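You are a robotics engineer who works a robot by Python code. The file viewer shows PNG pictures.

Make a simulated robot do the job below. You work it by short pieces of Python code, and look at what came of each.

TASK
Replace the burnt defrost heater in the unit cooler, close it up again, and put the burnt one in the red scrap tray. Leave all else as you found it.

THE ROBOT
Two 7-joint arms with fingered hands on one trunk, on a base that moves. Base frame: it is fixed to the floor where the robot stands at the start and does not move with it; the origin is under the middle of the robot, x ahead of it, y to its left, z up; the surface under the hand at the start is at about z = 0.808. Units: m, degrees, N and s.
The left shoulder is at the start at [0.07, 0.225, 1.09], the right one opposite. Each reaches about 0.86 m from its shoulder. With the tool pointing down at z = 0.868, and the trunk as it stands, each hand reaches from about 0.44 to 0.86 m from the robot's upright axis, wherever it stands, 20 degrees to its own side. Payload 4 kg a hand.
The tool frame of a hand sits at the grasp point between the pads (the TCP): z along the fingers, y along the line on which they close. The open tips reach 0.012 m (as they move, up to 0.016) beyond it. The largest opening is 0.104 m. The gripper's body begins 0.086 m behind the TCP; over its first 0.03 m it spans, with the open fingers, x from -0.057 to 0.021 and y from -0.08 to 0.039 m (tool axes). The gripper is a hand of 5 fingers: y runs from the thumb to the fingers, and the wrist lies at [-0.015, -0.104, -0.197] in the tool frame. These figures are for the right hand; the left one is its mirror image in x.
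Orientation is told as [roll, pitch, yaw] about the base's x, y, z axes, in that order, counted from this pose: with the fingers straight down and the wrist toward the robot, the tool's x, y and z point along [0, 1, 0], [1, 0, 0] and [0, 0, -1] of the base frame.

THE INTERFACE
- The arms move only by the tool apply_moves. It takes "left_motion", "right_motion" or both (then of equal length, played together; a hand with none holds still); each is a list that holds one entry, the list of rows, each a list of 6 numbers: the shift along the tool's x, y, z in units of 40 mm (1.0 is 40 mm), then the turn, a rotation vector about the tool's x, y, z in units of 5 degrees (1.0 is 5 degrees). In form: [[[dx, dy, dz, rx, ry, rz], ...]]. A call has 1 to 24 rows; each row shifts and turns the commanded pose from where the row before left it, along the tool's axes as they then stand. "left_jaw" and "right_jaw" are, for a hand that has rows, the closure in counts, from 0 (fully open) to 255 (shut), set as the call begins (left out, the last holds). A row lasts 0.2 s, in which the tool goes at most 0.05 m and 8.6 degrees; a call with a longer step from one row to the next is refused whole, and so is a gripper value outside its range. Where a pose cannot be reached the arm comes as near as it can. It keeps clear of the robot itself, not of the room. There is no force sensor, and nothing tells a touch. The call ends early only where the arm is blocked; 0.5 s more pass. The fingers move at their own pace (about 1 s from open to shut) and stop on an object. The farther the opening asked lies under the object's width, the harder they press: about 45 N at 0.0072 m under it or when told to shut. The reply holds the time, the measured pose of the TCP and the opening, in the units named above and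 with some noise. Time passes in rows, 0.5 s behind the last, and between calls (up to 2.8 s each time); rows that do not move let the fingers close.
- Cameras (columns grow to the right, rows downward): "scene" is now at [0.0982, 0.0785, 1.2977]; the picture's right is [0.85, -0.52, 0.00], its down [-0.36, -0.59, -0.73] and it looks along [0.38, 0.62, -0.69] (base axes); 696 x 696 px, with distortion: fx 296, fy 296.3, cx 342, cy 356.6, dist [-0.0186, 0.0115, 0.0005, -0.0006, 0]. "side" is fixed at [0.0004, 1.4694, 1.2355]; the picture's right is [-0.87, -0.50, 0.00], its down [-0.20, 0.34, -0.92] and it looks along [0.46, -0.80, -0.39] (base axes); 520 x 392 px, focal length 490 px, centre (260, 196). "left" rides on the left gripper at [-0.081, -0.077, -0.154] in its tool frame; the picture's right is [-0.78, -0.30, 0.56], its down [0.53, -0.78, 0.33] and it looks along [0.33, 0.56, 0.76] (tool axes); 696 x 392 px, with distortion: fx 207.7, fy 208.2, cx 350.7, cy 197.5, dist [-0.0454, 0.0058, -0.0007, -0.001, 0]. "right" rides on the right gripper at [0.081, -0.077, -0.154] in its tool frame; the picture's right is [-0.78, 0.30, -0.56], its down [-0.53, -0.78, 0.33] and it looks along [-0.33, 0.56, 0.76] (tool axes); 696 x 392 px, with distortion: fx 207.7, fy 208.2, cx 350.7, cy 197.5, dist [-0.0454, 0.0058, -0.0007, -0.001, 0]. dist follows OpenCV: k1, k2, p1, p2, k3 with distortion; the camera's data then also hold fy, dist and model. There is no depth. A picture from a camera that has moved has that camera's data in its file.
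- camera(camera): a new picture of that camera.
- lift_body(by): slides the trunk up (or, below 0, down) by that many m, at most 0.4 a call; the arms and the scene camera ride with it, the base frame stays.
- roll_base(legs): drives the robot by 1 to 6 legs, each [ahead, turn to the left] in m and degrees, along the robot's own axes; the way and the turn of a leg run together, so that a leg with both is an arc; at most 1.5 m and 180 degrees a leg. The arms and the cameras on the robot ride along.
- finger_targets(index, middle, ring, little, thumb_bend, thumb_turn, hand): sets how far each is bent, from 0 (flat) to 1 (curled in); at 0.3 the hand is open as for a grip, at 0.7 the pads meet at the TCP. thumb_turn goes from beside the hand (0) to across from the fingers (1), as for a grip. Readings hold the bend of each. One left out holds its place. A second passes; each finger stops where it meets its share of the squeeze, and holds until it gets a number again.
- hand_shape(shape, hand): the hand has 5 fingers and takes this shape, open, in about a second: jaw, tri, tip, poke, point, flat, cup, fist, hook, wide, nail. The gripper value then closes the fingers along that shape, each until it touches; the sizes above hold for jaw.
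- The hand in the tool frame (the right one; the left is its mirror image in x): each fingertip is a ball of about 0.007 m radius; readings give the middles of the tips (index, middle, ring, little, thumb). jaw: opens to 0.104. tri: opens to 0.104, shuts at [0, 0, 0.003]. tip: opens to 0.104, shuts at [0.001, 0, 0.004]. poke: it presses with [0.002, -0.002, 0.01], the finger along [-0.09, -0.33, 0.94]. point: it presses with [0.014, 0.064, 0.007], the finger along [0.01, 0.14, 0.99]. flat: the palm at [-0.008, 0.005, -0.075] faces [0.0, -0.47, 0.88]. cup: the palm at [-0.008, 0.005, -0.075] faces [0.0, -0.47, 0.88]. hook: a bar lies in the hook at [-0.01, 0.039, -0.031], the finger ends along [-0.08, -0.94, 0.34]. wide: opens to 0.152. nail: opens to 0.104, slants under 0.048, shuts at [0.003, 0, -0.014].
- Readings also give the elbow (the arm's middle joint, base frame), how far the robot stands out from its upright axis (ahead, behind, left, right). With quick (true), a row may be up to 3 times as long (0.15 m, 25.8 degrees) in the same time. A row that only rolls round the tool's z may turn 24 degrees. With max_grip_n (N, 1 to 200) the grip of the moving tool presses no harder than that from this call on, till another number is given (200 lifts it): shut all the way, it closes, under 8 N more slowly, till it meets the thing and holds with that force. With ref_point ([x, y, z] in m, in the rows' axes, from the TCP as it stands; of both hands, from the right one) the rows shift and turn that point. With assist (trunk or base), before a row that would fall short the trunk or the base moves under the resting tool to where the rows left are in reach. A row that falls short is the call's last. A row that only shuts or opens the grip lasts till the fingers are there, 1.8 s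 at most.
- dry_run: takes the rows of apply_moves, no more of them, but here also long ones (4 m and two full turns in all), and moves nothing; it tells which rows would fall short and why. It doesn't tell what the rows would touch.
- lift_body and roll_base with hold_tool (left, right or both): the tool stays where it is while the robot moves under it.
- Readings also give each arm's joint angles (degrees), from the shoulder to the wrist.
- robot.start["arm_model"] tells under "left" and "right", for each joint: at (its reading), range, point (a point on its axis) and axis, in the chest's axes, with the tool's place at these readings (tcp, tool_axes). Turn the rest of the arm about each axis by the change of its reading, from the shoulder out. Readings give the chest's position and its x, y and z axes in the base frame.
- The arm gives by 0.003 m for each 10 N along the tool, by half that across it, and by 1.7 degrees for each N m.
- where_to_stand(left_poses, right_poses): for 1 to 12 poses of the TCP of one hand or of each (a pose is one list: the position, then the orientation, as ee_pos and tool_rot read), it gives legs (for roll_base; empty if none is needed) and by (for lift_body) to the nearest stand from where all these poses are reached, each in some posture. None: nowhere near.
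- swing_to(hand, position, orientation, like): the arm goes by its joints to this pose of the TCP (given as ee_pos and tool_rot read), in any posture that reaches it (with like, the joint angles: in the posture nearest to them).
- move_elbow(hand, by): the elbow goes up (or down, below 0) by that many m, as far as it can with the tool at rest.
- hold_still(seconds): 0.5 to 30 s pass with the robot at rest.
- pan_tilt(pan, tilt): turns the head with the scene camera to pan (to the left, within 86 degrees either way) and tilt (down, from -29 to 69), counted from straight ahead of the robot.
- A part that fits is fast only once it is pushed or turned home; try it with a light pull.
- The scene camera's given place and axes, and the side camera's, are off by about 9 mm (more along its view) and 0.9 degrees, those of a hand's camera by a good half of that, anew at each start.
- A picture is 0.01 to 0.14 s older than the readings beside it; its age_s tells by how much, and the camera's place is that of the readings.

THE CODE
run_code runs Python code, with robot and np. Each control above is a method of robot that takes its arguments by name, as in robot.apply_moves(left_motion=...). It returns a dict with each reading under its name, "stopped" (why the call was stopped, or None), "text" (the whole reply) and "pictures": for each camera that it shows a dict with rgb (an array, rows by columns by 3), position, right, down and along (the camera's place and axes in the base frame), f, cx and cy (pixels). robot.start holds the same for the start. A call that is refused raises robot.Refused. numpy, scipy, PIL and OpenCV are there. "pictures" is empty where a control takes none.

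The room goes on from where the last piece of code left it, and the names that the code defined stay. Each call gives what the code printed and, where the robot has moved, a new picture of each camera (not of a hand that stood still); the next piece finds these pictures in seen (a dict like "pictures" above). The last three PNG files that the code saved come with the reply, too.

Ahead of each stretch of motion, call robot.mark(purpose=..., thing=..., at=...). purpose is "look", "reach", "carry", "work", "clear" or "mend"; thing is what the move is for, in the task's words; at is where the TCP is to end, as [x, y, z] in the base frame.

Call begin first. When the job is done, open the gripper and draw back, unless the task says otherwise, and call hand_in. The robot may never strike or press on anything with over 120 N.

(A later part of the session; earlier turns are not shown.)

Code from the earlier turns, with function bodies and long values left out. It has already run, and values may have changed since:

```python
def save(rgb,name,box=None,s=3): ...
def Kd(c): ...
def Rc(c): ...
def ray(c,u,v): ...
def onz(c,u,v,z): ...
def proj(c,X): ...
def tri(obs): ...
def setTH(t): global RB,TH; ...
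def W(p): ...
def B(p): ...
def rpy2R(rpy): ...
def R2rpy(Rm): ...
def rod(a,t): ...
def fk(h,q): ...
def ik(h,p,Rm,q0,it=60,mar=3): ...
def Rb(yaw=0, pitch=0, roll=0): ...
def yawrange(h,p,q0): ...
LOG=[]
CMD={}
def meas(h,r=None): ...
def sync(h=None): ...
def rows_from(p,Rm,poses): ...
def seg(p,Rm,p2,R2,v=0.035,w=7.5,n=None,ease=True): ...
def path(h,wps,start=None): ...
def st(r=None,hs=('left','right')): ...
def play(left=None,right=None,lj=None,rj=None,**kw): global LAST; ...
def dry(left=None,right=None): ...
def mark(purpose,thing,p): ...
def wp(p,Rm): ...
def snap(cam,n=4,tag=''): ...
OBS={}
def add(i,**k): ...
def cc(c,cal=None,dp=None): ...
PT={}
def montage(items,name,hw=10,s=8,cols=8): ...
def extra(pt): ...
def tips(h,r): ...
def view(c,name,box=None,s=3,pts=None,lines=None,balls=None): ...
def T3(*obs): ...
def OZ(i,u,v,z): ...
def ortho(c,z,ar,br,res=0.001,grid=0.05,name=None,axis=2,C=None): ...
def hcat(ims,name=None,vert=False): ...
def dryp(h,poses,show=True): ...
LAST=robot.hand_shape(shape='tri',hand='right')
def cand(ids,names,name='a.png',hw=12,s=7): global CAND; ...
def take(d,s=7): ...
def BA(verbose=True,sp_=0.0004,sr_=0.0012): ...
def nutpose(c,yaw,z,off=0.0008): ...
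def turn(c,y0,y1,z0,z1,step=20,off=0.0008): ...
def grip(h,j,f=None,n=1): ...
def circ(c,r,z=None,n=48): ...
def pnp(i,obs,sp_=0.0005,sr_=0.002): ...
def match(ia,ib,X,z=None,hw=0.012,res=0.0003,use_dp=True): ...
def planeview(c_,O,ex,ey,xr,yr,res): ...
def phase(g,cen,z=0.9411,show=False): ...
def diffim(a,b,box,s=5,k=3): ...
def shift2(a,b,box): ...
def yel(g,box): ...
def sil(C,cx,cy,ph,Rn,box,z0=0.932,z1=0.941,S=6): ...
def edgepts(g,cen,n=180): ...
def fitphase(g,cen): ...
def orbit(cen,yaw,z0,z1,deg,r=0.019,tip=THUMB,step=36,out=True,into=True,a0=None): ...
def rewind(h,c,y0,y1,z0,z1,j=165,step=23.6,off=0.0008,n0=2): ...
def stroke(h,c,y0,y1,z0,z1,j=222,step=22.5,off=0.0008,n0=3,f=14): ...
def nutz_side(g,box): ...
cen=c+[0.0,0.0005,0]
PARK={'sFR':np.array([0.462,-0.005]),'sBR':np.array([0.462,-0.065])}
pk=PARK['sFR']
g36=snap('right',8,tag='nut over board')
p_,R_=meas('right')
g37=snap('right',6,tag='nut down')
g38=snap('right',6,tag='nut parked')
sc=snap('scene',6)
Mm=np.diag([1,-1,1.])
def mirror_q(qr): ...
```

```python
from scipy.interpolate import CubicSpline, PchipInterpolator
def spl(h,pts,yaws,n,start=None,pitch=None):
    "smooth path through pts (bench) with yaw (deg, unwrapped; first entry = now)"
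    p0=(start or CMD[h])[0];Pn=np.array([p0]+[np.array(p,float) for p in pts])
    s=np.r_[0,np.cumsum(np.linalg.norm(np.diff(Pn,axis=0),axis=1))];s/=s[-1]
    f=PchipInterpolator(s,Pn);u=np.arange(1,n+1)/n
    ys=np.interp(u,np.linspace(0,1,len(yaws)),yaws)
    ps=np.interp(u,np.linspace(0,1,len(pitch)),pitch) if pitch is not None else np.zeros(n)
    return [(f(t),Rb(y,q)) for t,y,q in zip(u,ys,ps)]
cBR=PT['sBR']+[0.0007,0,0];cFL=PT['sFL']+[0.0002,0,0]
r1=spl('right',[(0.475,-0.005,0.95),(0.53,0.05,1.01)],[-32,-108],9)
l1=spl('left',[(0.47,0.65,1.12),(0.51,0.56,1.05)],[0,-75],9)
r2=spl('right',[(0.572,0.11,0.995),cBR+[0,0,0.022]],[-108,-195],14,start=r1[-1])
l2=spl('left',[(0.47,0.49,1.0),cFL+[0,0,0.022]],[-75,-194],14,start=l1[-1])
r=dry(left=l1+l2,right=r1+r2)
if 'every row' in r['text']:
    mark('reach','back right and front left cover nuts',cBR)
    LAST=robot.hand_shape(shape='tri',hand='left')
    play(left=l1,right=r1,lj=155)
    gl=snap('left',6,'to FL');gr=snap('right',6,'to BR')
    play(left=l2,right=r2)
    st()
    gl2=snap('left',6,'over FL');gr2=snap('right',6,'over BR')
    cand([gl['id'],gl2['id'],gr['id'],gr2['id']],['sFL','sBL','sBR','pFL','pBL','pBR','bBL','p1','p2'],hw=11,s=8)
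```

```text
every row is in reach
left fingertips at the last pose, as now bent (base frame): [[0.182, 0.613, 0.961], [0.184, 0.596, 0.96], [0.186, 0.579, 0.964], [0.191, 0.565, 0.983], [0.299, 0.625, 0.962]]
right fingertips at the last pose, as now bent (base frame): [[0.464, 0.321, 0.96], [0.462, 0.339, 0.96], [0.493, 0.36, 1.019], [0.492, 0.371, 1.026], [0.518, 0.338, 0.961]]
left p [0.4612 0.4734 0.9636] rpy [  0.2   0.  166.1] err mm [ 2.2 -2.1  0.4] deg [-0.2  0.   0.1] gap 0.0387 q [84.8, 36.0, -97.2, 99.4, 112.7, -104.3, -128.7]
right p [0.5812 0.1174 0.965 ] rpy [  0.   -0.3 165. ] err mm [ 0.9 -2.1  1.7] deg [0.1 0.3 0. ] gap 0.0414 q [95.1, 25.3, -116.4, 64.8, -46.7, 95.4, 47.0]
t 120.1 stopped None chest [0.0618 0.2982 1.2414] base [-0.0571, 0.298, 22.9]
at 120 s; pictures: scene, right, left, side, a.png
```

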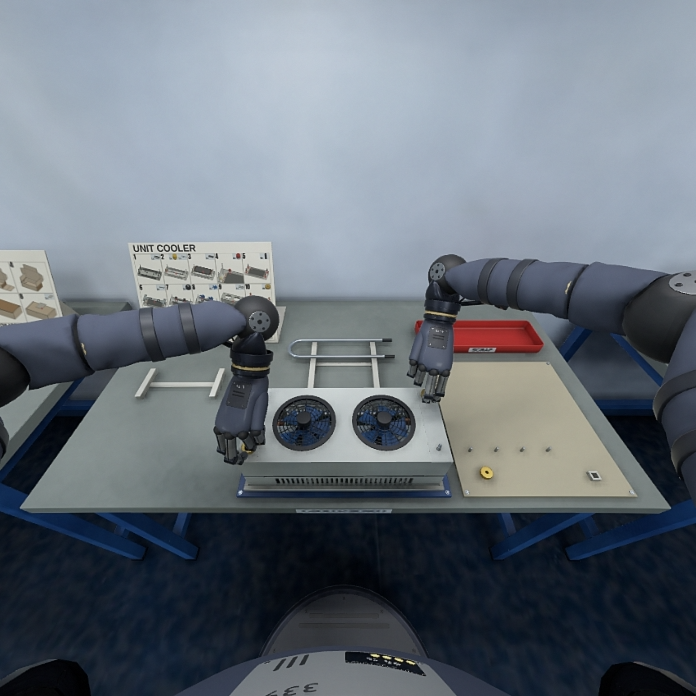

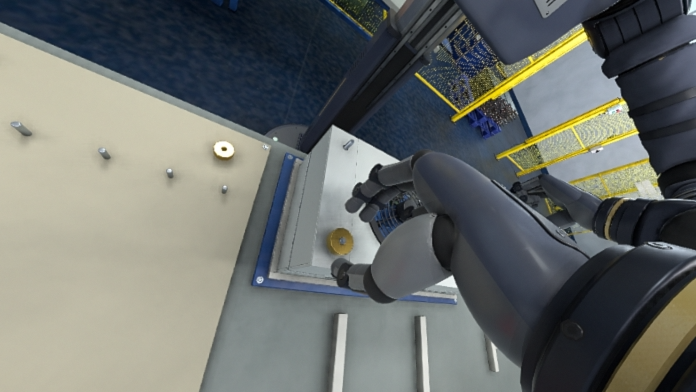

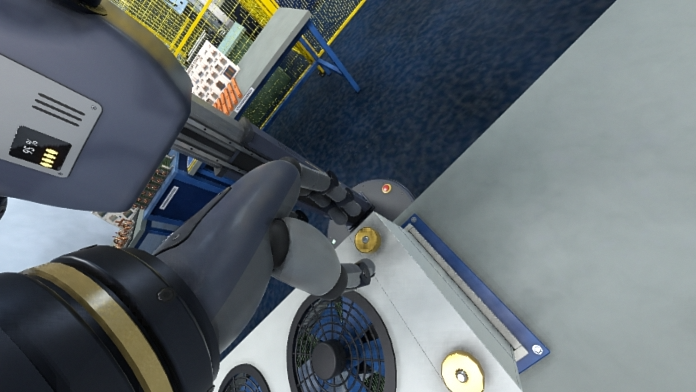

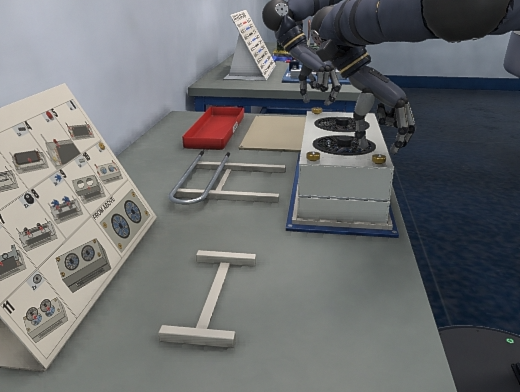

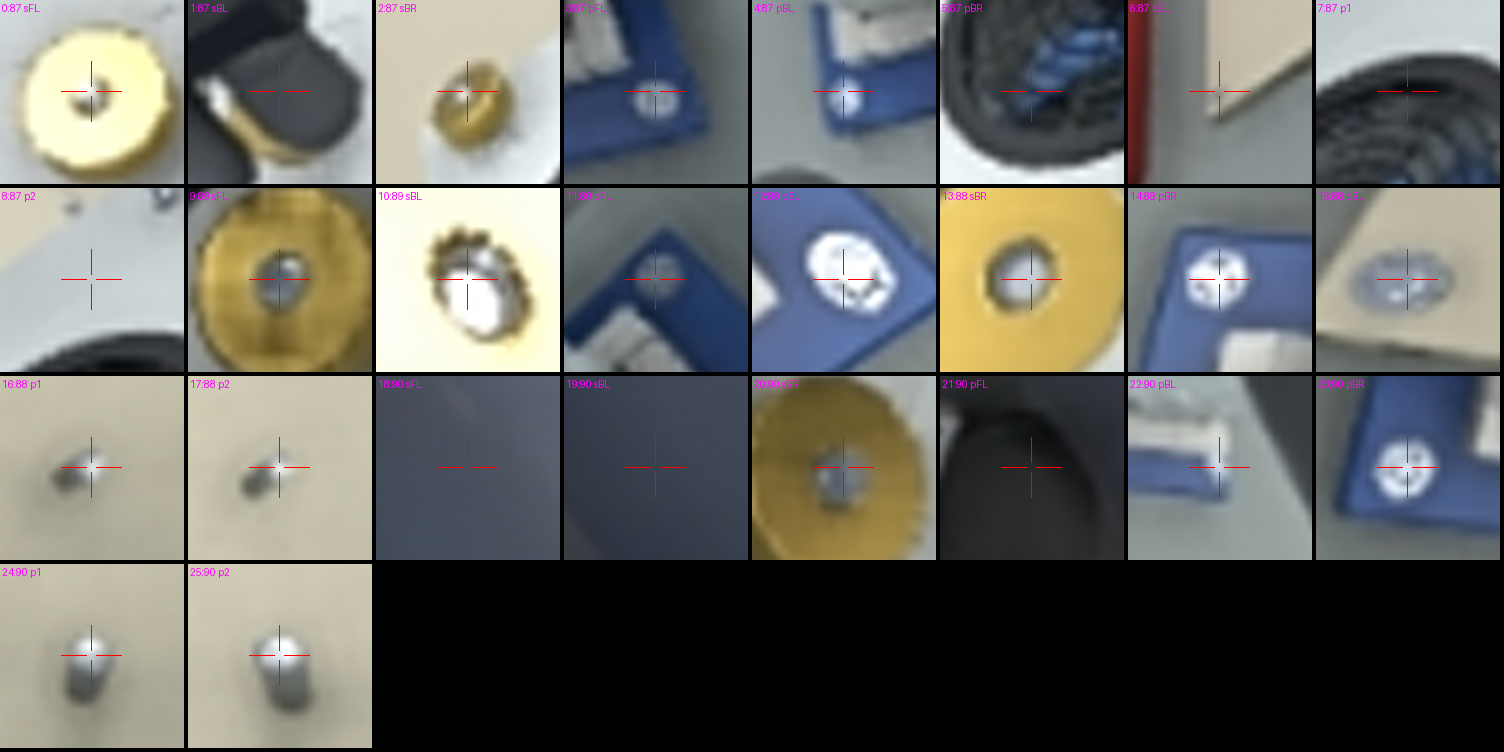

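```python
def take(d,s=8,ren={}):
    for k,o in d.items():
        i,n,uv=CAND[k];OBS[(i,ren.get(n,n))]=uv+np.array(o)/s
ren={'sFL':'nFL','sBL':'nBL','sBR':'nBR'}
for a,b in ren.items(): PT[b]=PT[a].copy()
take({0:(-1,6),2:(-3,8),3:(1,9),4:(2,8),9:(1,2),10:(13,6),11:(4,-4),12:(8,-7),13:(-11,-3),14:(-2,0),15:(-7,2),16:(2,0),17:(1,2),20:(-5,12),23:(-2,2),24:(-1,-2),25:(-2,-3)},8,ren)
_ex=extra
def extra(pt):
    o=list(_ex(pt))
    if 'nFL' in pt: o+=[(pt['nFL'][2]-pt['sFL'][2])/0.0003,(pt['nBR'][2]-pt['sFL'][2])/0.0003]
    return np.array(o)
BA(sp_=0.0005,sr_=0.002)
print(onz(cc(LOG[89],None,LOG[89]['dp']),*OBS[(89,'nBL')],0.9412))
```

```text
scene [ 1.7 -1.2 -5.5] [-1.21 -0.33  0.07] sd [1.1 1.2 0.9] [0.13 0.12 0.1 ]
side [4.2 2.2 5.6] [-0.55 -0.02 -0.05] sd [2.1 1.8 2.5] [0.14 0.15 0.16]
left [-1.6 -0.4  1.7] [ 0.06  0.22 -0.  ] sd [0.6 0.5 0.7] [0.1  0.1  0.09]
right [-3.   0.8 10.2] [-0.6   0.31  0.44] sd [0.5 0.4 0.6] [0.07 0.07 0.07]
bBL [0.7871 0.0396 0.8083] [0.7 0.6 0.8]
bBR [ 0.7896 -0.3058  0.8084] [1.2 1.4 0.8]
bFL [0.4229 0.0389 0.8084] [0.3 0.3 0.8]
bFR [ 0.4235 -0.3061  0.8084] [0.7 1.  0.8]
nBR [0.5811 0.1191 0.941 ] [0.4 0.4 0.7]
nFL [0.4591 0.4752 0.941 ] [0.4 0.4 0.7]
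p1 [0.5151 0.0072 0.8224] [0.3 0.3 0.7]
p2 [ 0.5153 -0.053   0.8223] [0.4 0.4 0.8]
p3 [ 0.5154 -0.1132  0.8223] [0.4 0.6 0.8]
p4 [ 0.5155 -0.1731  0.8223] [0.5 0.6 0.8]
pBL [0.6167 0.5156 0.8084] [0.6 0.6 0.8]
pBR [0.6172 0.0805 0.8084] [0.4 0.3 0.8]
pFL [0.4219 0.515  0.8084] [0.5 0.5 0.7]
pFR [0.4229 0.08   0.8083] [0.3 0.3 0.7]
sBL [0.579  0.4764 0.941 ] [0.5 0.5 0.7]
sBR [0.5798 0.1195 0.9411] [0.3 0.3 0.7]
sFL [0.4589 0.4759 0.941 ] [0.4 0.4 0.7]
sFR [0.4594 0.1193 0.9409] [0.3 0.3 0.7]
0 scene [ 0.   0.1 -0. ] [-0.04  0.05  0.04] {}
1 side [-0. -0. -0.] [0.02 0.   0.  ] {}
2 left [ 0.1 -0.2  0. ] [-0.09 -0.01 -0.02] {}
3 right [ 0.4 -0.3 -0.2] [ 0.   -0.02 -0.1 ] {'tip0': [-0.8, -0.3], 'tip1': [-0.1, -1.0]}
4 scene [-0.1 -0.1  0. ] [ 0.01 -0.03 -0.03] {}
6 left [-0.1  0.1  0. ] [0.03 0.05 0.01] {'tip0': [-0.3, 0.8], 'tip1': [0.0, 0.8]}
7 right [0.5 0.1 0.2] [ 0.03 -0.06 -0.06] {}
8 right [-0.   1.2  0.3] [-0.1  -0.    0.03] {}
9 right [-0.4  0.2  0.1] [0.15 0.06 0.02] {}
11 right [-0.1 -0.   0.3] [-0.06  0.03 -0.09] {}
21 right [ 0.1 -0.4  0.3] [-0.04 -0.04 -0.01] {}
23 right [ 0.1  0.1 -0.2] [ 0.07 -0.07  0.01] {}
26 right [-0.3  0.1 -0.4] [0.09 0.16 0.  ] {}
31 right [-0.1 -0.   0. ] [-0.04  0.03  0.04] {}
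87 left [-0.1 -0.3  0.2] [-0.09  0.02 -0.03] {}
88 right [ 0.1 -0.1 -0.3] [-0.02  0.   -0.02] {}
89 left [ 0.1 -0.1 -0.1] [-0.05 -0.04 -0.01] {}
90 right [-0.   0.1 -0.2] [ 0.04 -0.04  0.03] {}
cost 48.70344494550952 397
[0.5797 0.4763 0.9412]
at 120 s; pictures: none, as the robot has not moved
```

```python
def err(h): return meas(h)[0]-CMD[h][0]
class Nut:
    def __init__(s,h,c,e0,e1=(0,-0.0008,0.0003)):
        s.h=h;s.c=np.array(c,float);s.e0=np.array(e0,float);s.e1=np.array(e1,float);s.y0=-195;s.y1=42
    def e(s,y): t=np.clip((y-s.y0)/(s.y1-s.y0),0,1);return s.e0*(1-t)+s.e1*t
    def pose(s,y,z,off=0.0008):
        p,Rm=nutpose(s.c,y,z,off);return p-s.e(y),Rm
    def turn(s,y0,y1,z0,z1,step=23.7,off=0.0008):
        n=max(1,int(np.ceil(abs(y1-y0)/step-1e-6)))
        return [s.pose(y0+(y1-y0)*t,z0+(z1-z0)*t,off) for t in np.arange(1,n+1)/n]
def both(ns,f,j=None,**kw):
    a={n.h:f(n) for n in ns}
    if j is not None:
        for n in ns:a[n.h[0]+'j']=j
    ok=play(**a,**kw)
    for n in ns:
        p=meas(n.h)[0];print(n.h,'off nut',((p-n.c)*1000).round(1)[:2],'z',p[2].round(4),'err',(err(n.h)*1000).round(1),'gap',LAST[n.h+'_finger_gap'],end=' | ')
    print('t',LAST['t']);return ok
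NR=Nut('right',PT['nBR'],err('right'));NL=Nut('left',PT['nFL'],err('left'),(0.001,-0.0005,0.0003))
ns=[NR,NL]
both(ns,lambda n:seg(*CMD[n.h],*n.pose(-195,0.9405),n=3))
gl0=snap('left',6,'FL start');gr0=snap('right',6,'BR start');sd0=snap('side',8)
mark('work','back right and front left cover nuts',NR.c)
both(ns,lambda n:[n.pose(-195,0.9405)]*4+n.turn(-195,42,0.9405,0.9412),j=228,max_grip_n=14)
both(ns,lambda n:[n.pose(42,0.9412)]*2+n.turn(42,-180,0.9412,0.9412,off=0),j=155)
gl1=snap('left',6,'FL 1');gr1=snap('right',6,'BR 1');sd1=snap('side',8)
def nutview(g,c_): return ortho(g,0.941,(c_[0]-0.02,c_[0]+0.02),(c_[1]-0.02,c_[1]+0.02),res=0.0001,grid=0)
hcat([nutview(gl0,NL.c),nutview(gl1,NL.c),nutview(gr0,NR.c),nutview(gr1,NR.c)],'a.png')
hcat([view(g,None,(300,90,410,175),7) for g in(sd0,sd1)],'b.png')
```

```text
right off nut [-1.5 -0.8] z 0.9399 err [-1.3 -2.7  1.1] gap 0.0417 | left off nut [ 0.1 -0.6] z 0.9409 err [ 1.5 -2.5  0.8] gap 0.0389 | t 121.3
right off nut [-4.5  2.4] z 0.9419 err [-3.9  2.1  1. ] gap 0.0135 | left off nut [0.4 0.6] z 0.9502 err [2.  0.7 9.3] gap 0.0121 | t 125.6
right off nut [-0.4  0.8] z 0.9408 err [ 0.5 -1.2  1.2] gap 0.041 | left off nut [-0.8  2.2] z 0.9414 err [1.3 0.2 0.6] gap 0.0404 | t 129.8
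at 130 s; pictures: scene, right, left, side, a.png, b.png
```

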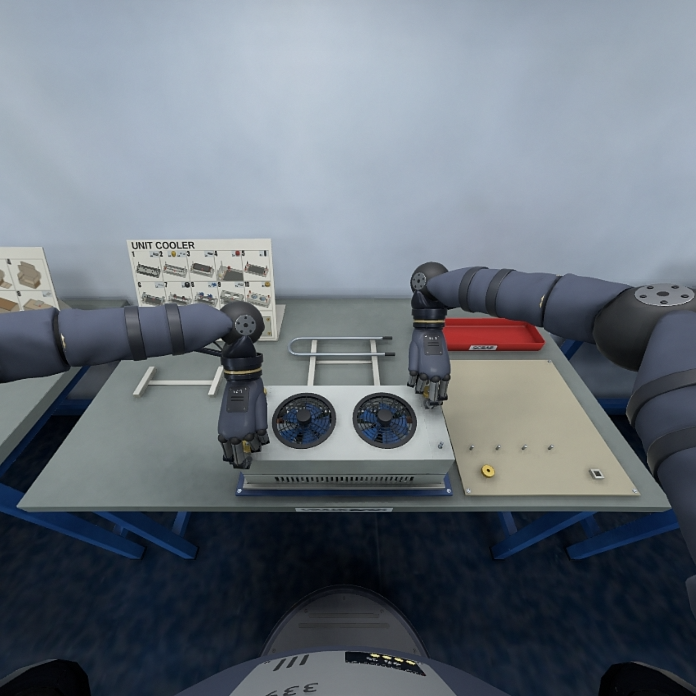

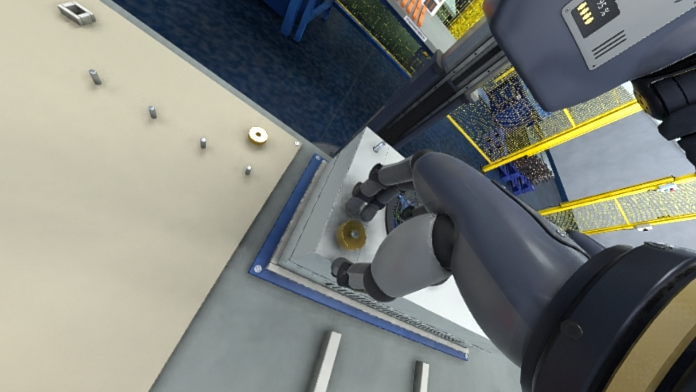

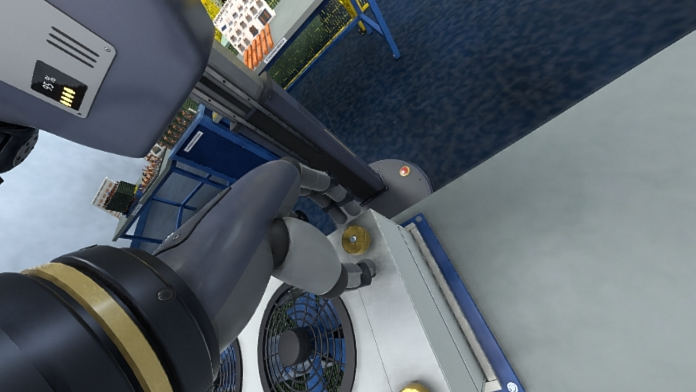

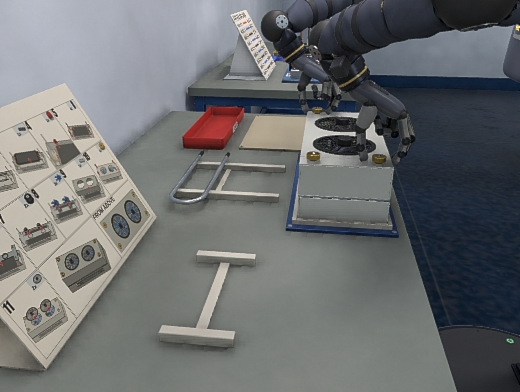

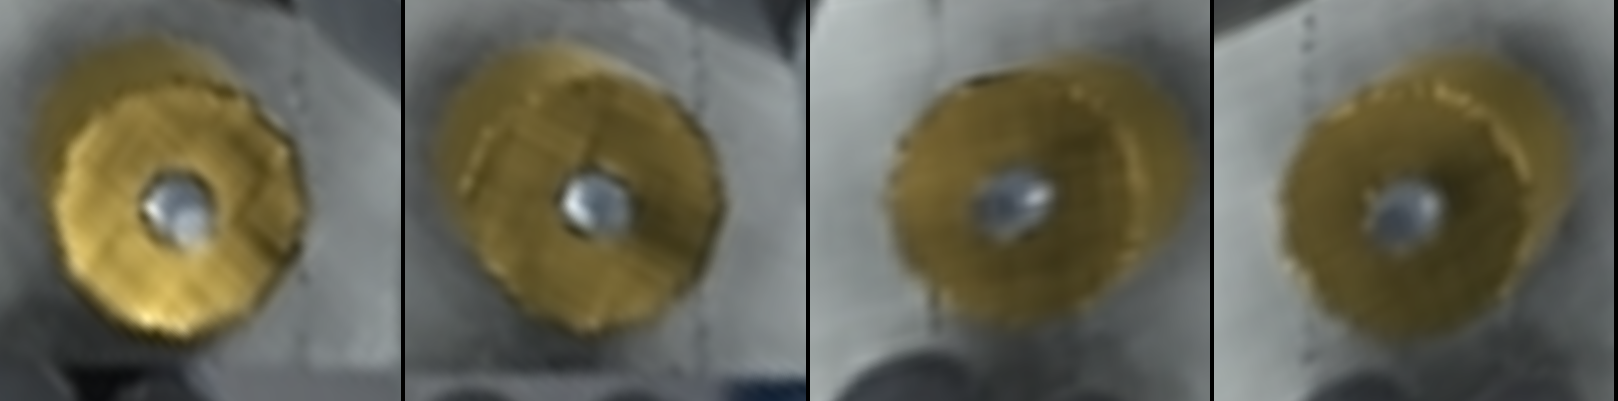

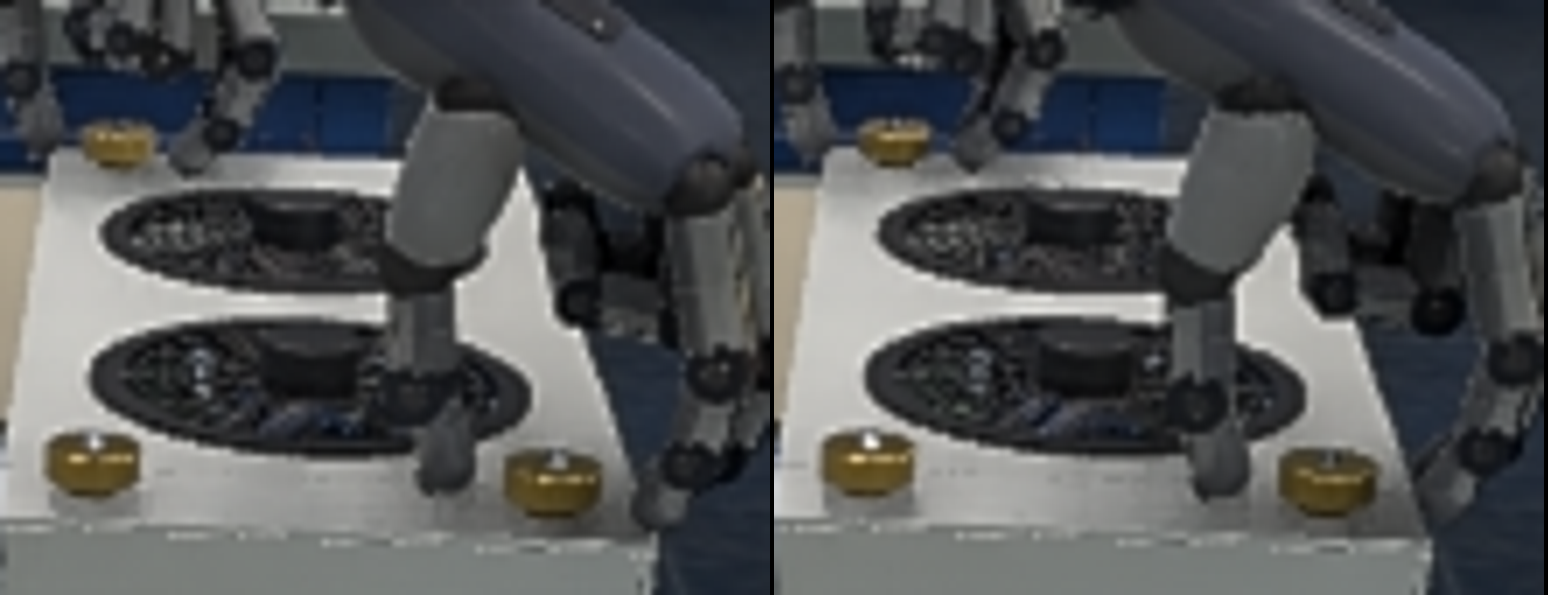

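```python
st()
def roll(n,yaw,z0,z1,deg,r=0.016,step=36):
    tb=np.array(LAST[n.h+'_fingertips'][4]);e=n.e(yaw)
    ps=orbit(n.c,yaw,z0,z1,deg+step*np.sign(deg),r=r,tip=tb,step=step)
    return [(p-e,Rm) for p,Rm in ps]+[n.pose(yaw,z1,0)]
for n in ns: n.e0=(err(n.h)+n.e0*0.3)/1.3;n.y0=-180
both(ns,lambda n:roll(n,-180,0.9408,0.9422,720))
gl2=snap('left',6,'FL 2');gr2=snap('right',6,'BR 2');sd2=snap('side',8)
hcat([nutview(gl1,NL.c),nutview(gl2,NL.c),nutview(gr1,NR.c),nutview(gr2,NR.c)],'a.png')
hcat([view(g,None,(300,90,410,175),7) for g in(sd1,sd2)],'b.png')
BOX={'FL':(369,148,389,168),'BR':(308,101,326,118),'BL':(304,146,323,165),'FR':(357,100,375,119)}
for k in('FL','BR'): print(k,[nutz_side(g,BOX[k]) for g in (sd0,sd1,sd2)])
print(shift2(sd0,sd2,(303,148,340,172)),shift2(sd0,sd2,(311,119,345,135)))
```

```text
left p [0.4583 0.4774 0.9414] rpy [   0.5    0.1 -179.9] err mm [1.3 0.2 0.6] deg [-0.5 -0.1  0.1] gap 0.0404 q [90.1, 38.4, -106.6, 99.1, 119.3, -92.7, -122.9]
right p [0.5807 0.1199 0.9408] rpy [  0.1  -0.1 179.9] err mm [ 0.5 -1.2  1.2] deg [-0.1  0.1 -0.1] gap 0.041 q [91.2, 22.3, -111.8, 63.1, -56.4, 101.3, 37.4]
t 129.8 stopped None chest [0.0617 0.2994 1.2346] base [-0.0571, 0.298, 22.9]
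right off nut [-1.7 -1.8] z 0.9429 err [-1.1 -3.2  2. ] gap 0.0413 | left off nut [-0.1 -1.5] z 0.9436 err [ 1.4 -1.8  2. ] gap 0.04 | t 134.9
FL [159.17, 158.83, 158.38]
BR [110.59, 110.15, 110.04]
[0.24 0.01] [ 0.26 -0.05]
at 135 s; pictures: scene, side, a.png, b.png
```

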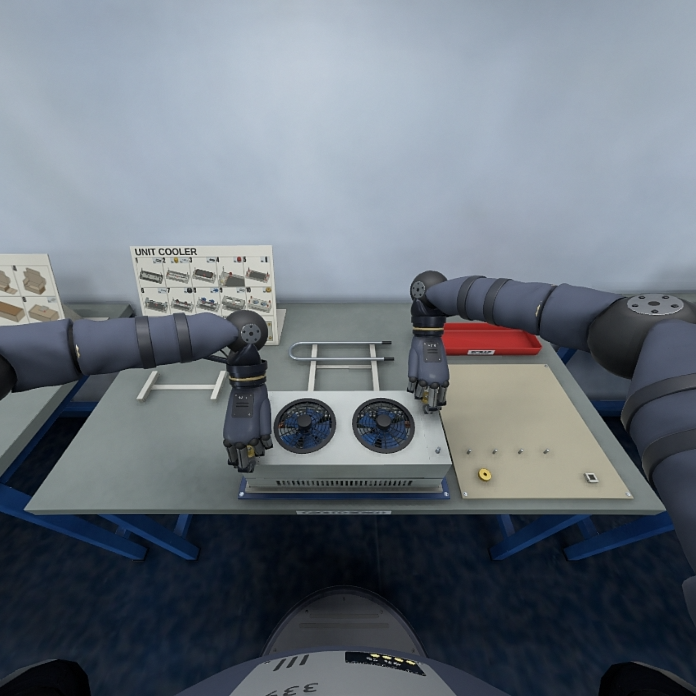

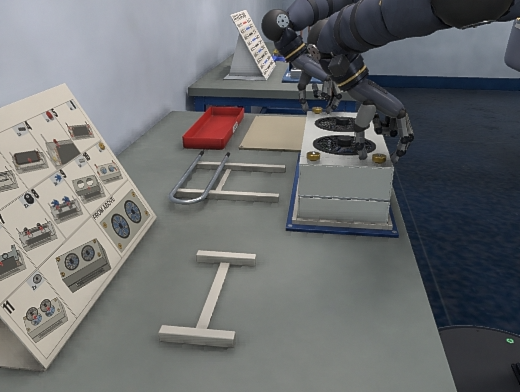

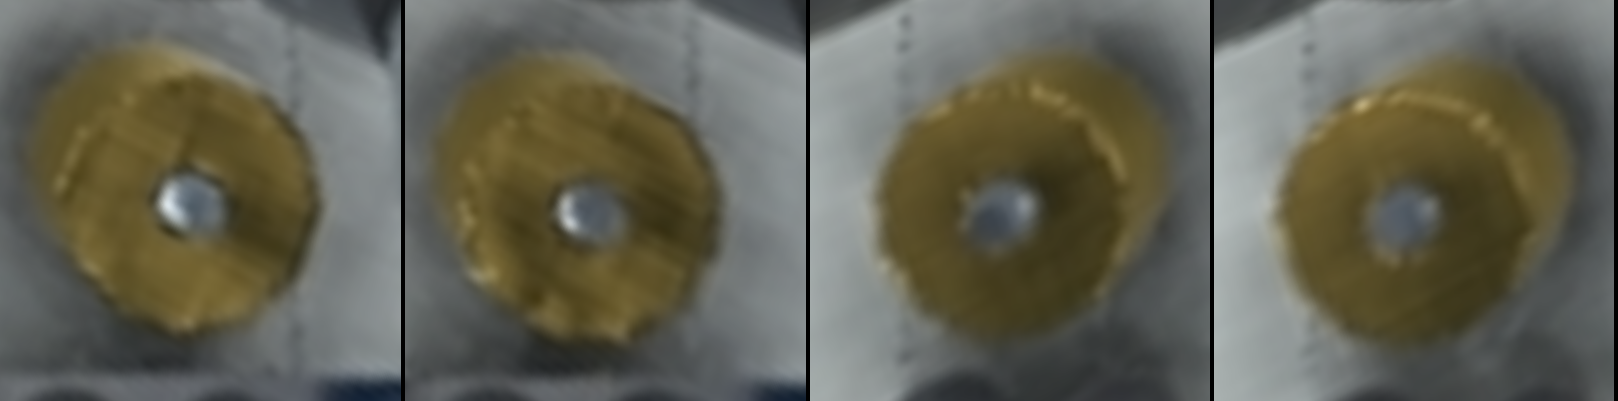

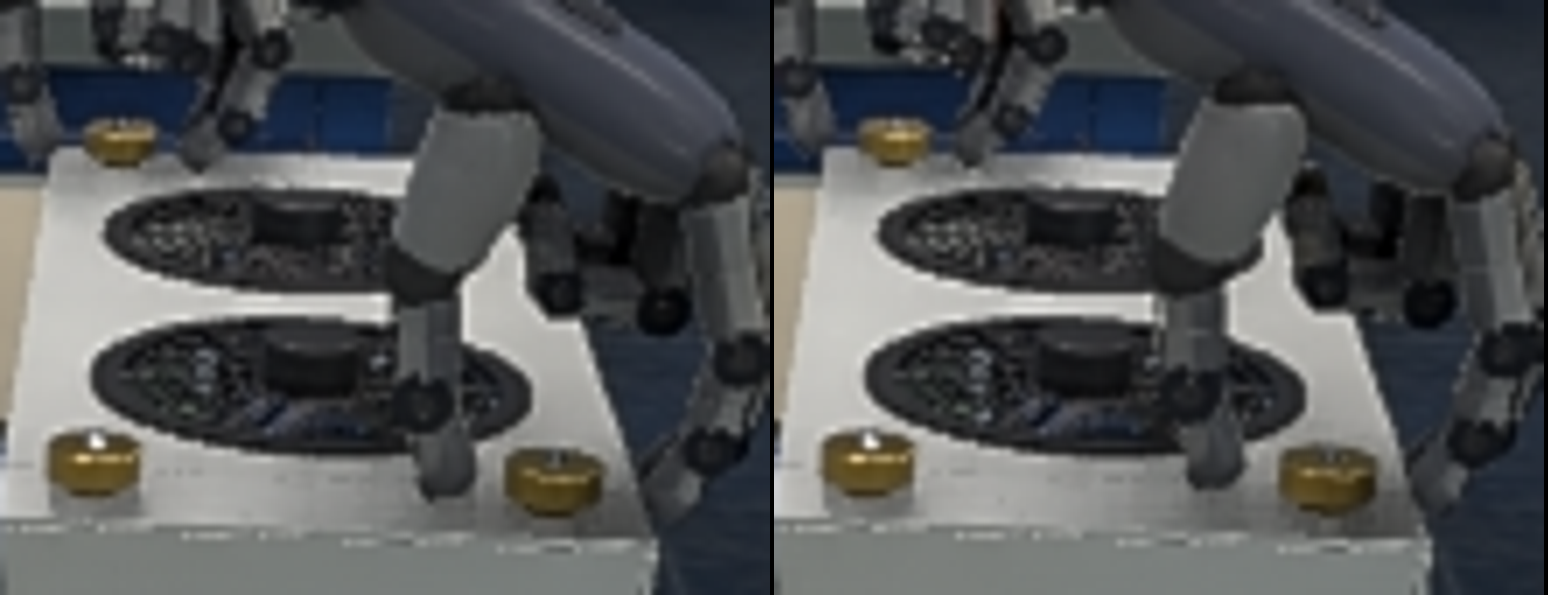

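```python
both(ns,lambda n:roll(n,-180,0.9408,0.9425,720,r=0.0128))
gl3=snap('left',6,'FL 3');gr3=snap('right',6,'BR 3');sd3=snap('side',8)
hcat([nutview(gl2,NL.c),nutview(gl3,NL.c),nutview(gr2,NR.c),nutview(gr3,NR.c)],'a.png')
hcat([view(g,None,(300,90,410,175),7) for g in(sd2,sd3)],'b.png')
for k in('FL','BR'): print(k,[nutz_side(g,BOX[k]) for g in (sd0,sd1,sd2,sd3)])
print(shift2(sd0,sd3,(303,148,340,172)),shift2(sd0,sd3,(311,119,345,135)));st()
```

```text
right off nut [-2.  -1.1] z 0.9432 err [-1.4 -2.5  2. ] gap 0.0417 | left off nut [ 1.2 -0.6] z 0.9443 err [ 2.7 -0.9  2.4] gap 0.0393 | t 139.8
FL [159.17, 158.83, 158.38, 157.77]
BR [110.59, 110.15, 110.04, 109.65]
[ 0.26 -0.02] [ 0.27 -0.04]
left p [0.4603 0.4746 0.9443] rpy [  0.1   0.2 179.9] err mm [ 2.7 -0.9  2.4] deg [-0.1 -0.2 -0.1] gap 0.0393 q [88.4, 37.9, -104.7, 98.5, 118.1, -93.7, -122.2]
right p [0.5792 0.118  0.9432] rpy [   0.2    0.  -179.9] err mm [-1.4 -2.5  2. ] deg [-0.2 -0.   0.1] gap 0.0417 q [90.7, 22.9, -111.2, 63.6, -57.2, 101.2, 37.4]
t 139.8 stopped None chest [0.0595 0.2992 1.2385] base [-0.0571, 0.298, 22.9]
at 140 s; pictures: scene, side, a.png, b.png
```

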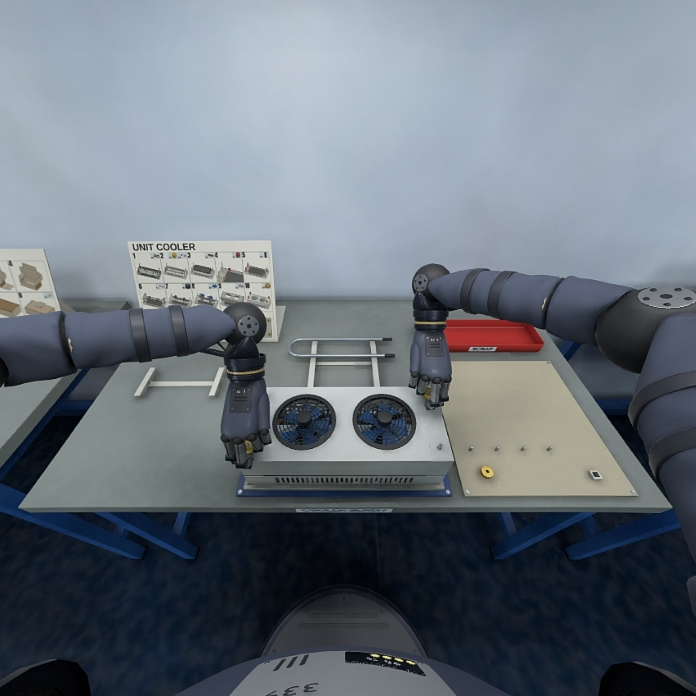

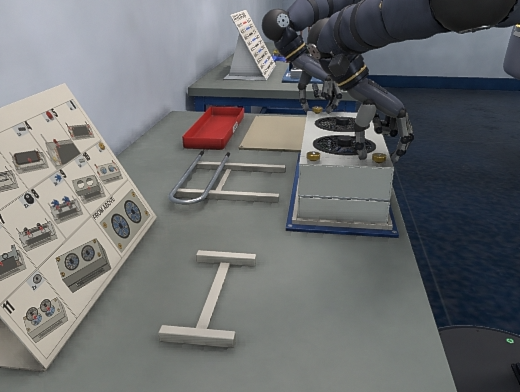

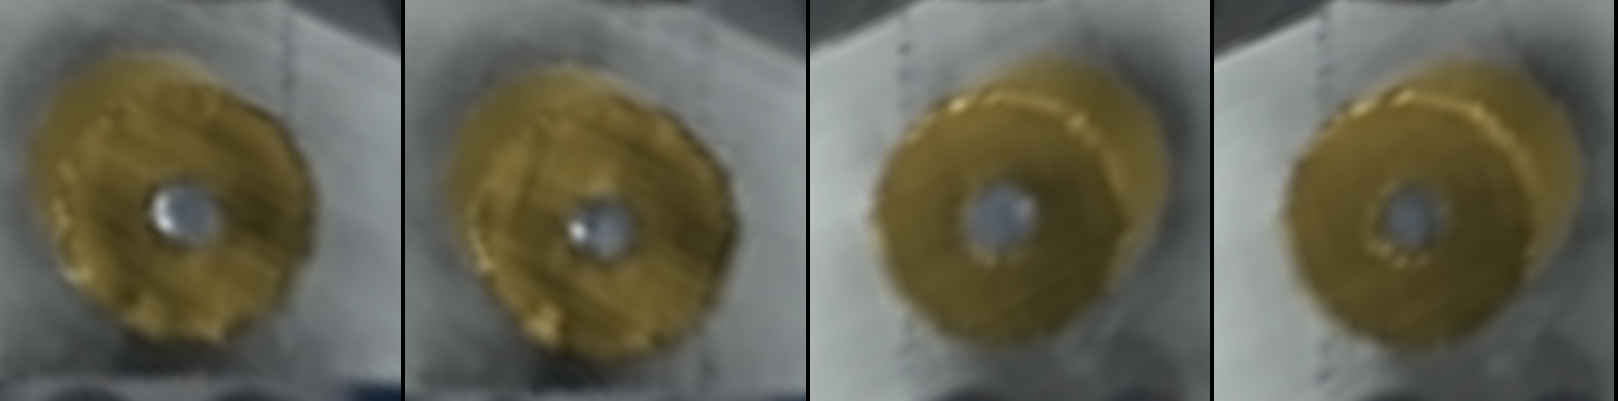

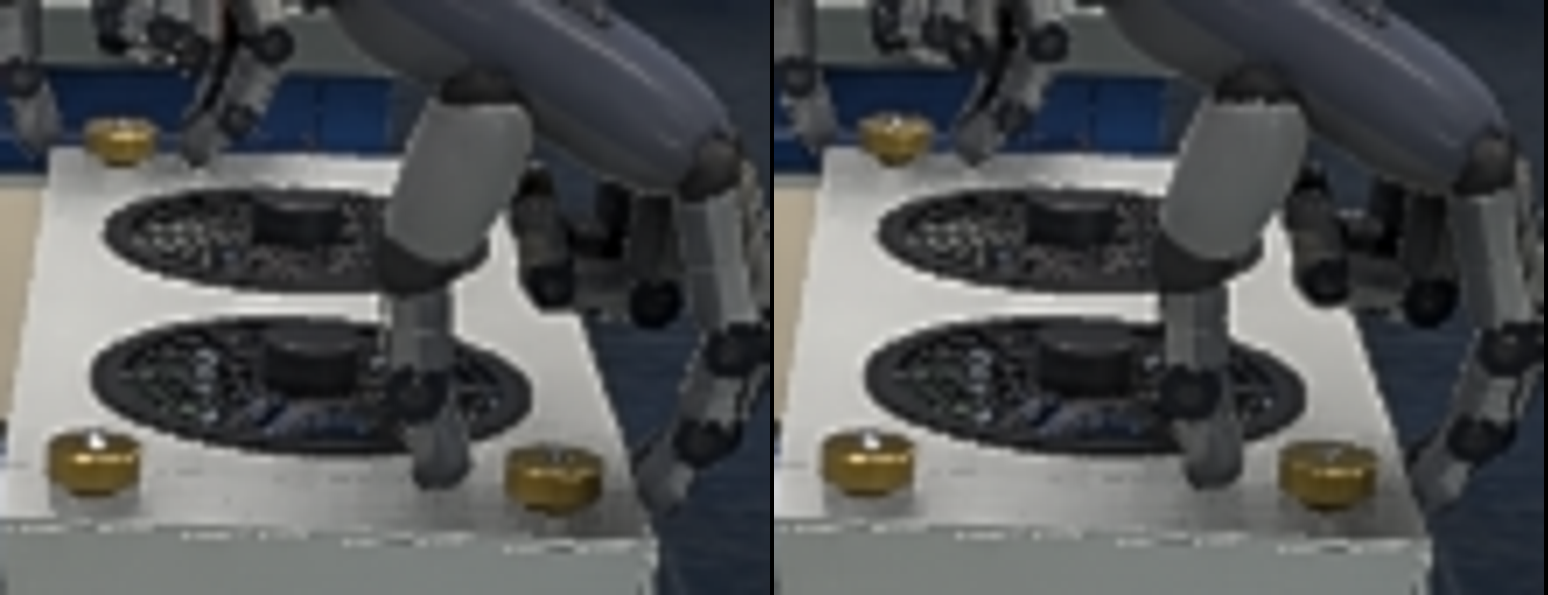

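```python
for n in ns: n.e0=(err(n.h)*0.5+n.e0*0.5)
both(ns,lambda n:roll(n,-180,0.942,0.9438,990,r=0.0128,step=45))
gl4=snap('left',6,'FL 4');gr4=snap('right',6,'BR 4');sd4=snap('side',8)
hcat([nutview(gl3,NL.c),nutview(gl4,NL.c),nutview(gr3,NR.c),nutview(gr4,NR.c)],'a.png')
for k in('FL','BR'): print(k,[nutz_side(g,BOX[k]) for g in (sd0,sd1,sd2,sd3,sd4)])
print(shift2(sd0,sd4,(303,148,340,172)),shift2(sd0,sd4,(311,119,345,135)));st()
```

```text
right off nut [ 1.6 -0.6] z 0.9455 err [ 1.3 -2.5  3.4] gap 0.0405 | left off nut [-0.8 -0.9] z 0.9453 err [ 1.3 -1.5  3. ] gap 0.0404 | t 145.3
FL [159.17, 158.83, 158.38, 157.77, 156.92]
BR [110.59, 110.15, 110.04, 109.65, 108.82]
[ 0.3  -0.01] [ 0.3  -0.05]
left p [0.4583 0.4743 0.9453] rpy [  0.1   0.2 179.9] err mm [ 1.3 -1.5  3. ] deg [-0.1 -0.2 -0.1] gap 0.0404 q [89.7, 38.2, -105.2, 99.2, 119.1, -93.8, -121.9]
right p [0.5828 0.1185 0.9455] rpy [   0.1   -0.1 -179.9] err mm [ 1.3 -2.5  3.4] deg [-0.1  0.1  0.1] gap 0.0405 q [91.9, 22.5, -111.8, 63.4, -56.1, 101.7, 37.4]
t 145.3 stopped None chest [0.0608 0.2978 1.2302] base [-0.0571, 0.298, 22.9]
at 145 s; pictures: scene, side, a.png
```

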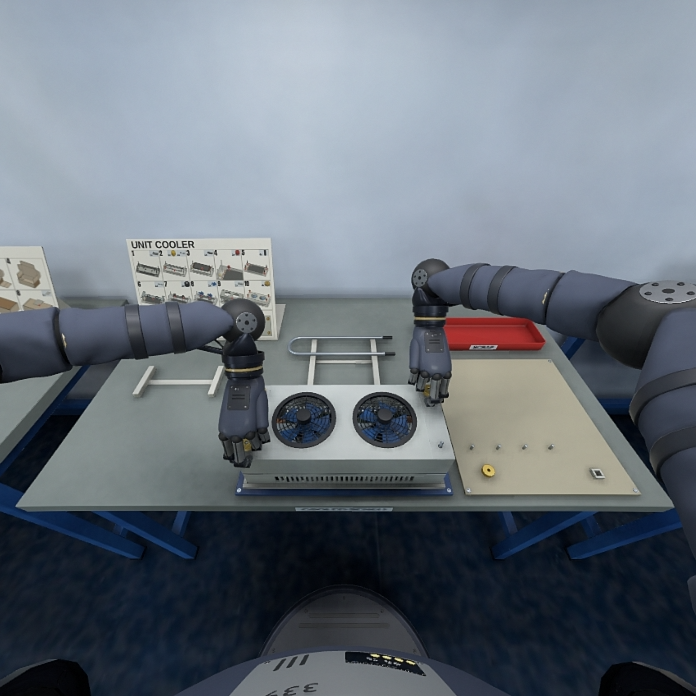

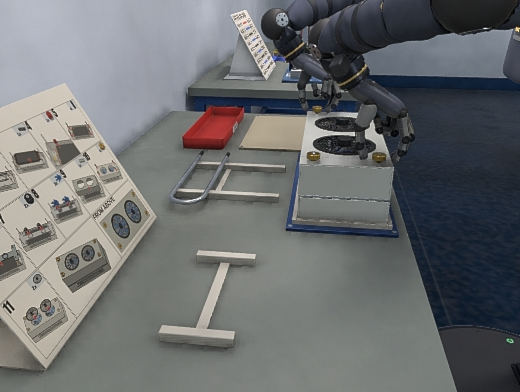

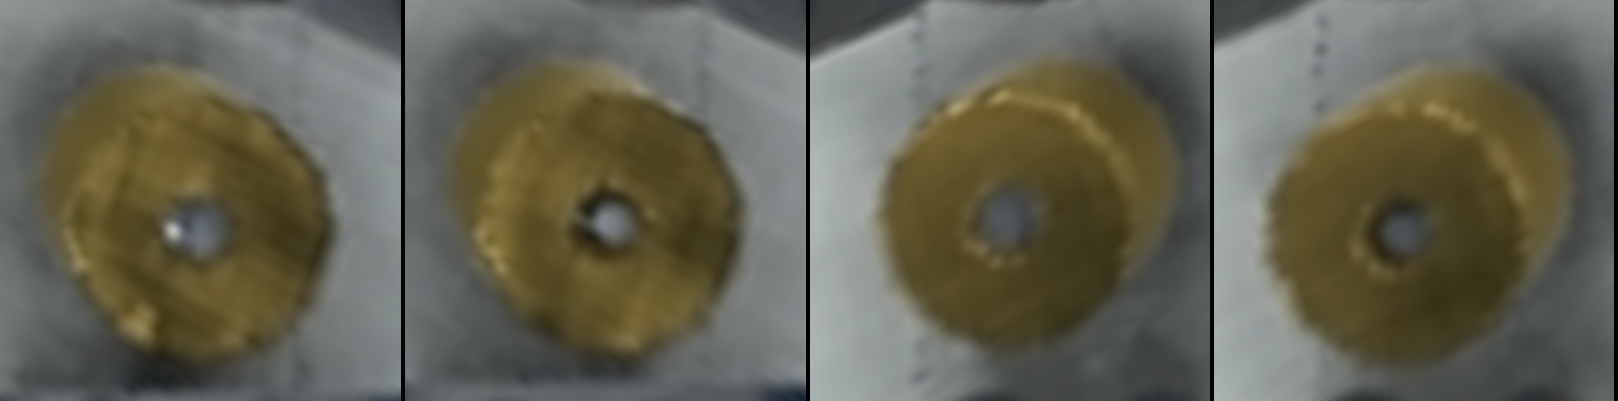

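```python
for n in ns: n.e0=np.r_[(err(n.h)*0.5+n.e0*0.5)[:2],0.0025];n.e1=np.r_[n.e0[:2]*0.5,0.001]
both(ns,lambda n:[n.pose(-180,0.9447)]*4+n.turn(-180,-60,0.9447,0.9497,step=20),j=220,max_grip_n=12)
gl5=snap('left',6,'FL 5');gr5=snap('right',6,'BR 5');sd5=snap('side',8)
hcat([nutview(gl5,NL.c),nutview(gr5,NR.c)],'a.png');st()
```

```text
right off nut [-0.1  1.9] z 0.951 err [ 0.7 -0.4  3. ] gap 0.0198 | left off nut [-1.   0.4] z 0.9504 err [ 0.6 -1.1  2.4] gap 0.0181 | t 147.7
left p [0.4581 0.4755 0.9504] rpy [ -0.2  -0.4 -59.8] err mm [ 0.6 -1.1  2.4] deg [-0.4 -0.   0.2] gap 0.0181 q [93.9, 70.1, -112.6, 130.5, 76.8, -37.5, 2.8]
right p [0.5811 0.121  0.951 ] rpy [ -0.4  -0.1 -59.3] err mm [ 0.7 -0.4  3. ] deg [-0.3  0.3  0.7] gap 0.0198 q [105.0, 25.6, -123.9, 106.8, -108.9, 88.7, -38.2]
t 147.7 stopped None chest [0.0596 0.2979 1.2327] base [-0.0571, 0.298, 22.9]
at 148 s; pictures: scene, right, left, side, a.png
```

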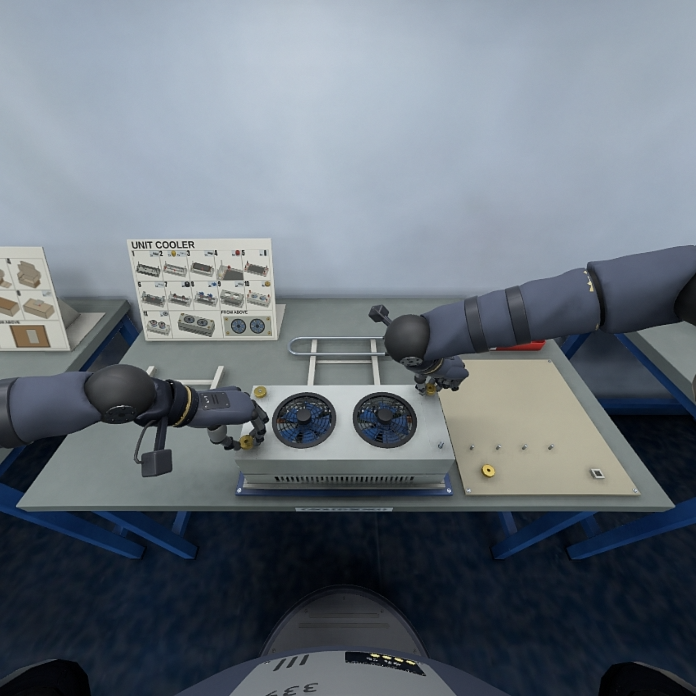

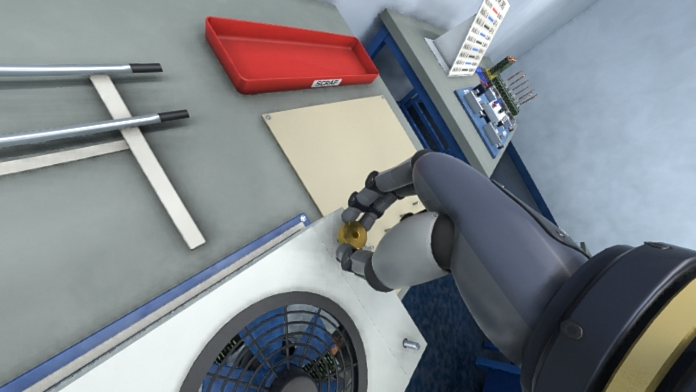

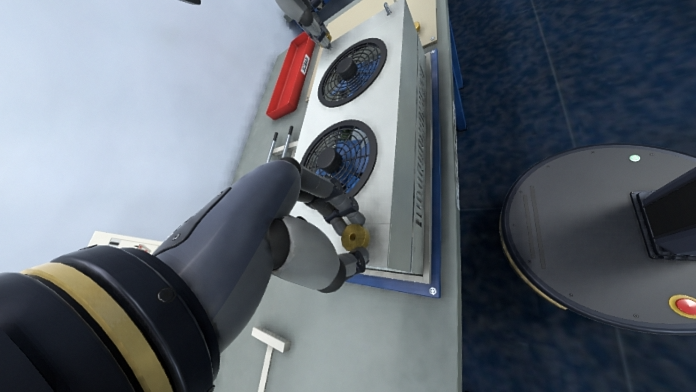

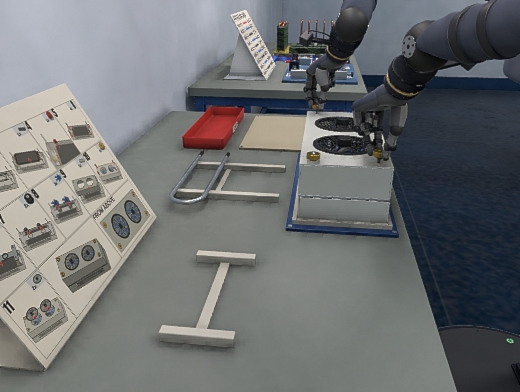

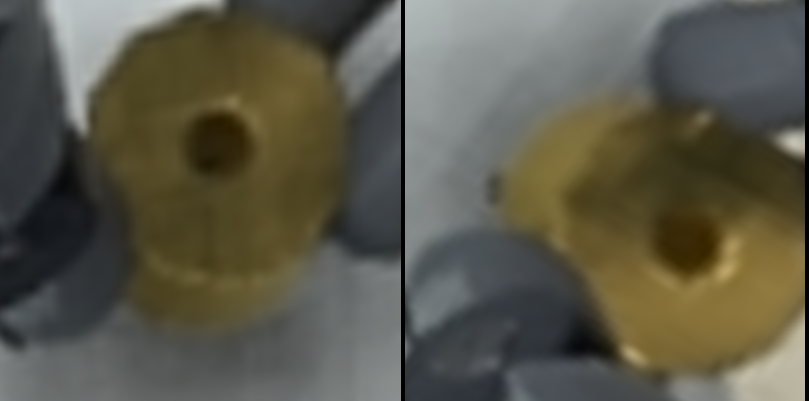

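```python
hcat([view(LOG[0],None,(135,285,175,325),10),view(LOG[4],None,(10,487,50,527),10),view(LOG[6],None,(285,305,325,345),10)],'a.png')
hcat([view(LOG[5],None,(150,235,270,360),6),view(LOG[7],None,(55,15,230,130),5)],'b.png')
hcat([view(LOG[5],None,(160,140,295,215),6),view(gr5,None,(0,50,220,260),3.5)],'c.png')
```

```text
at 148 s; pictures: a.png, b.png, c.png
```

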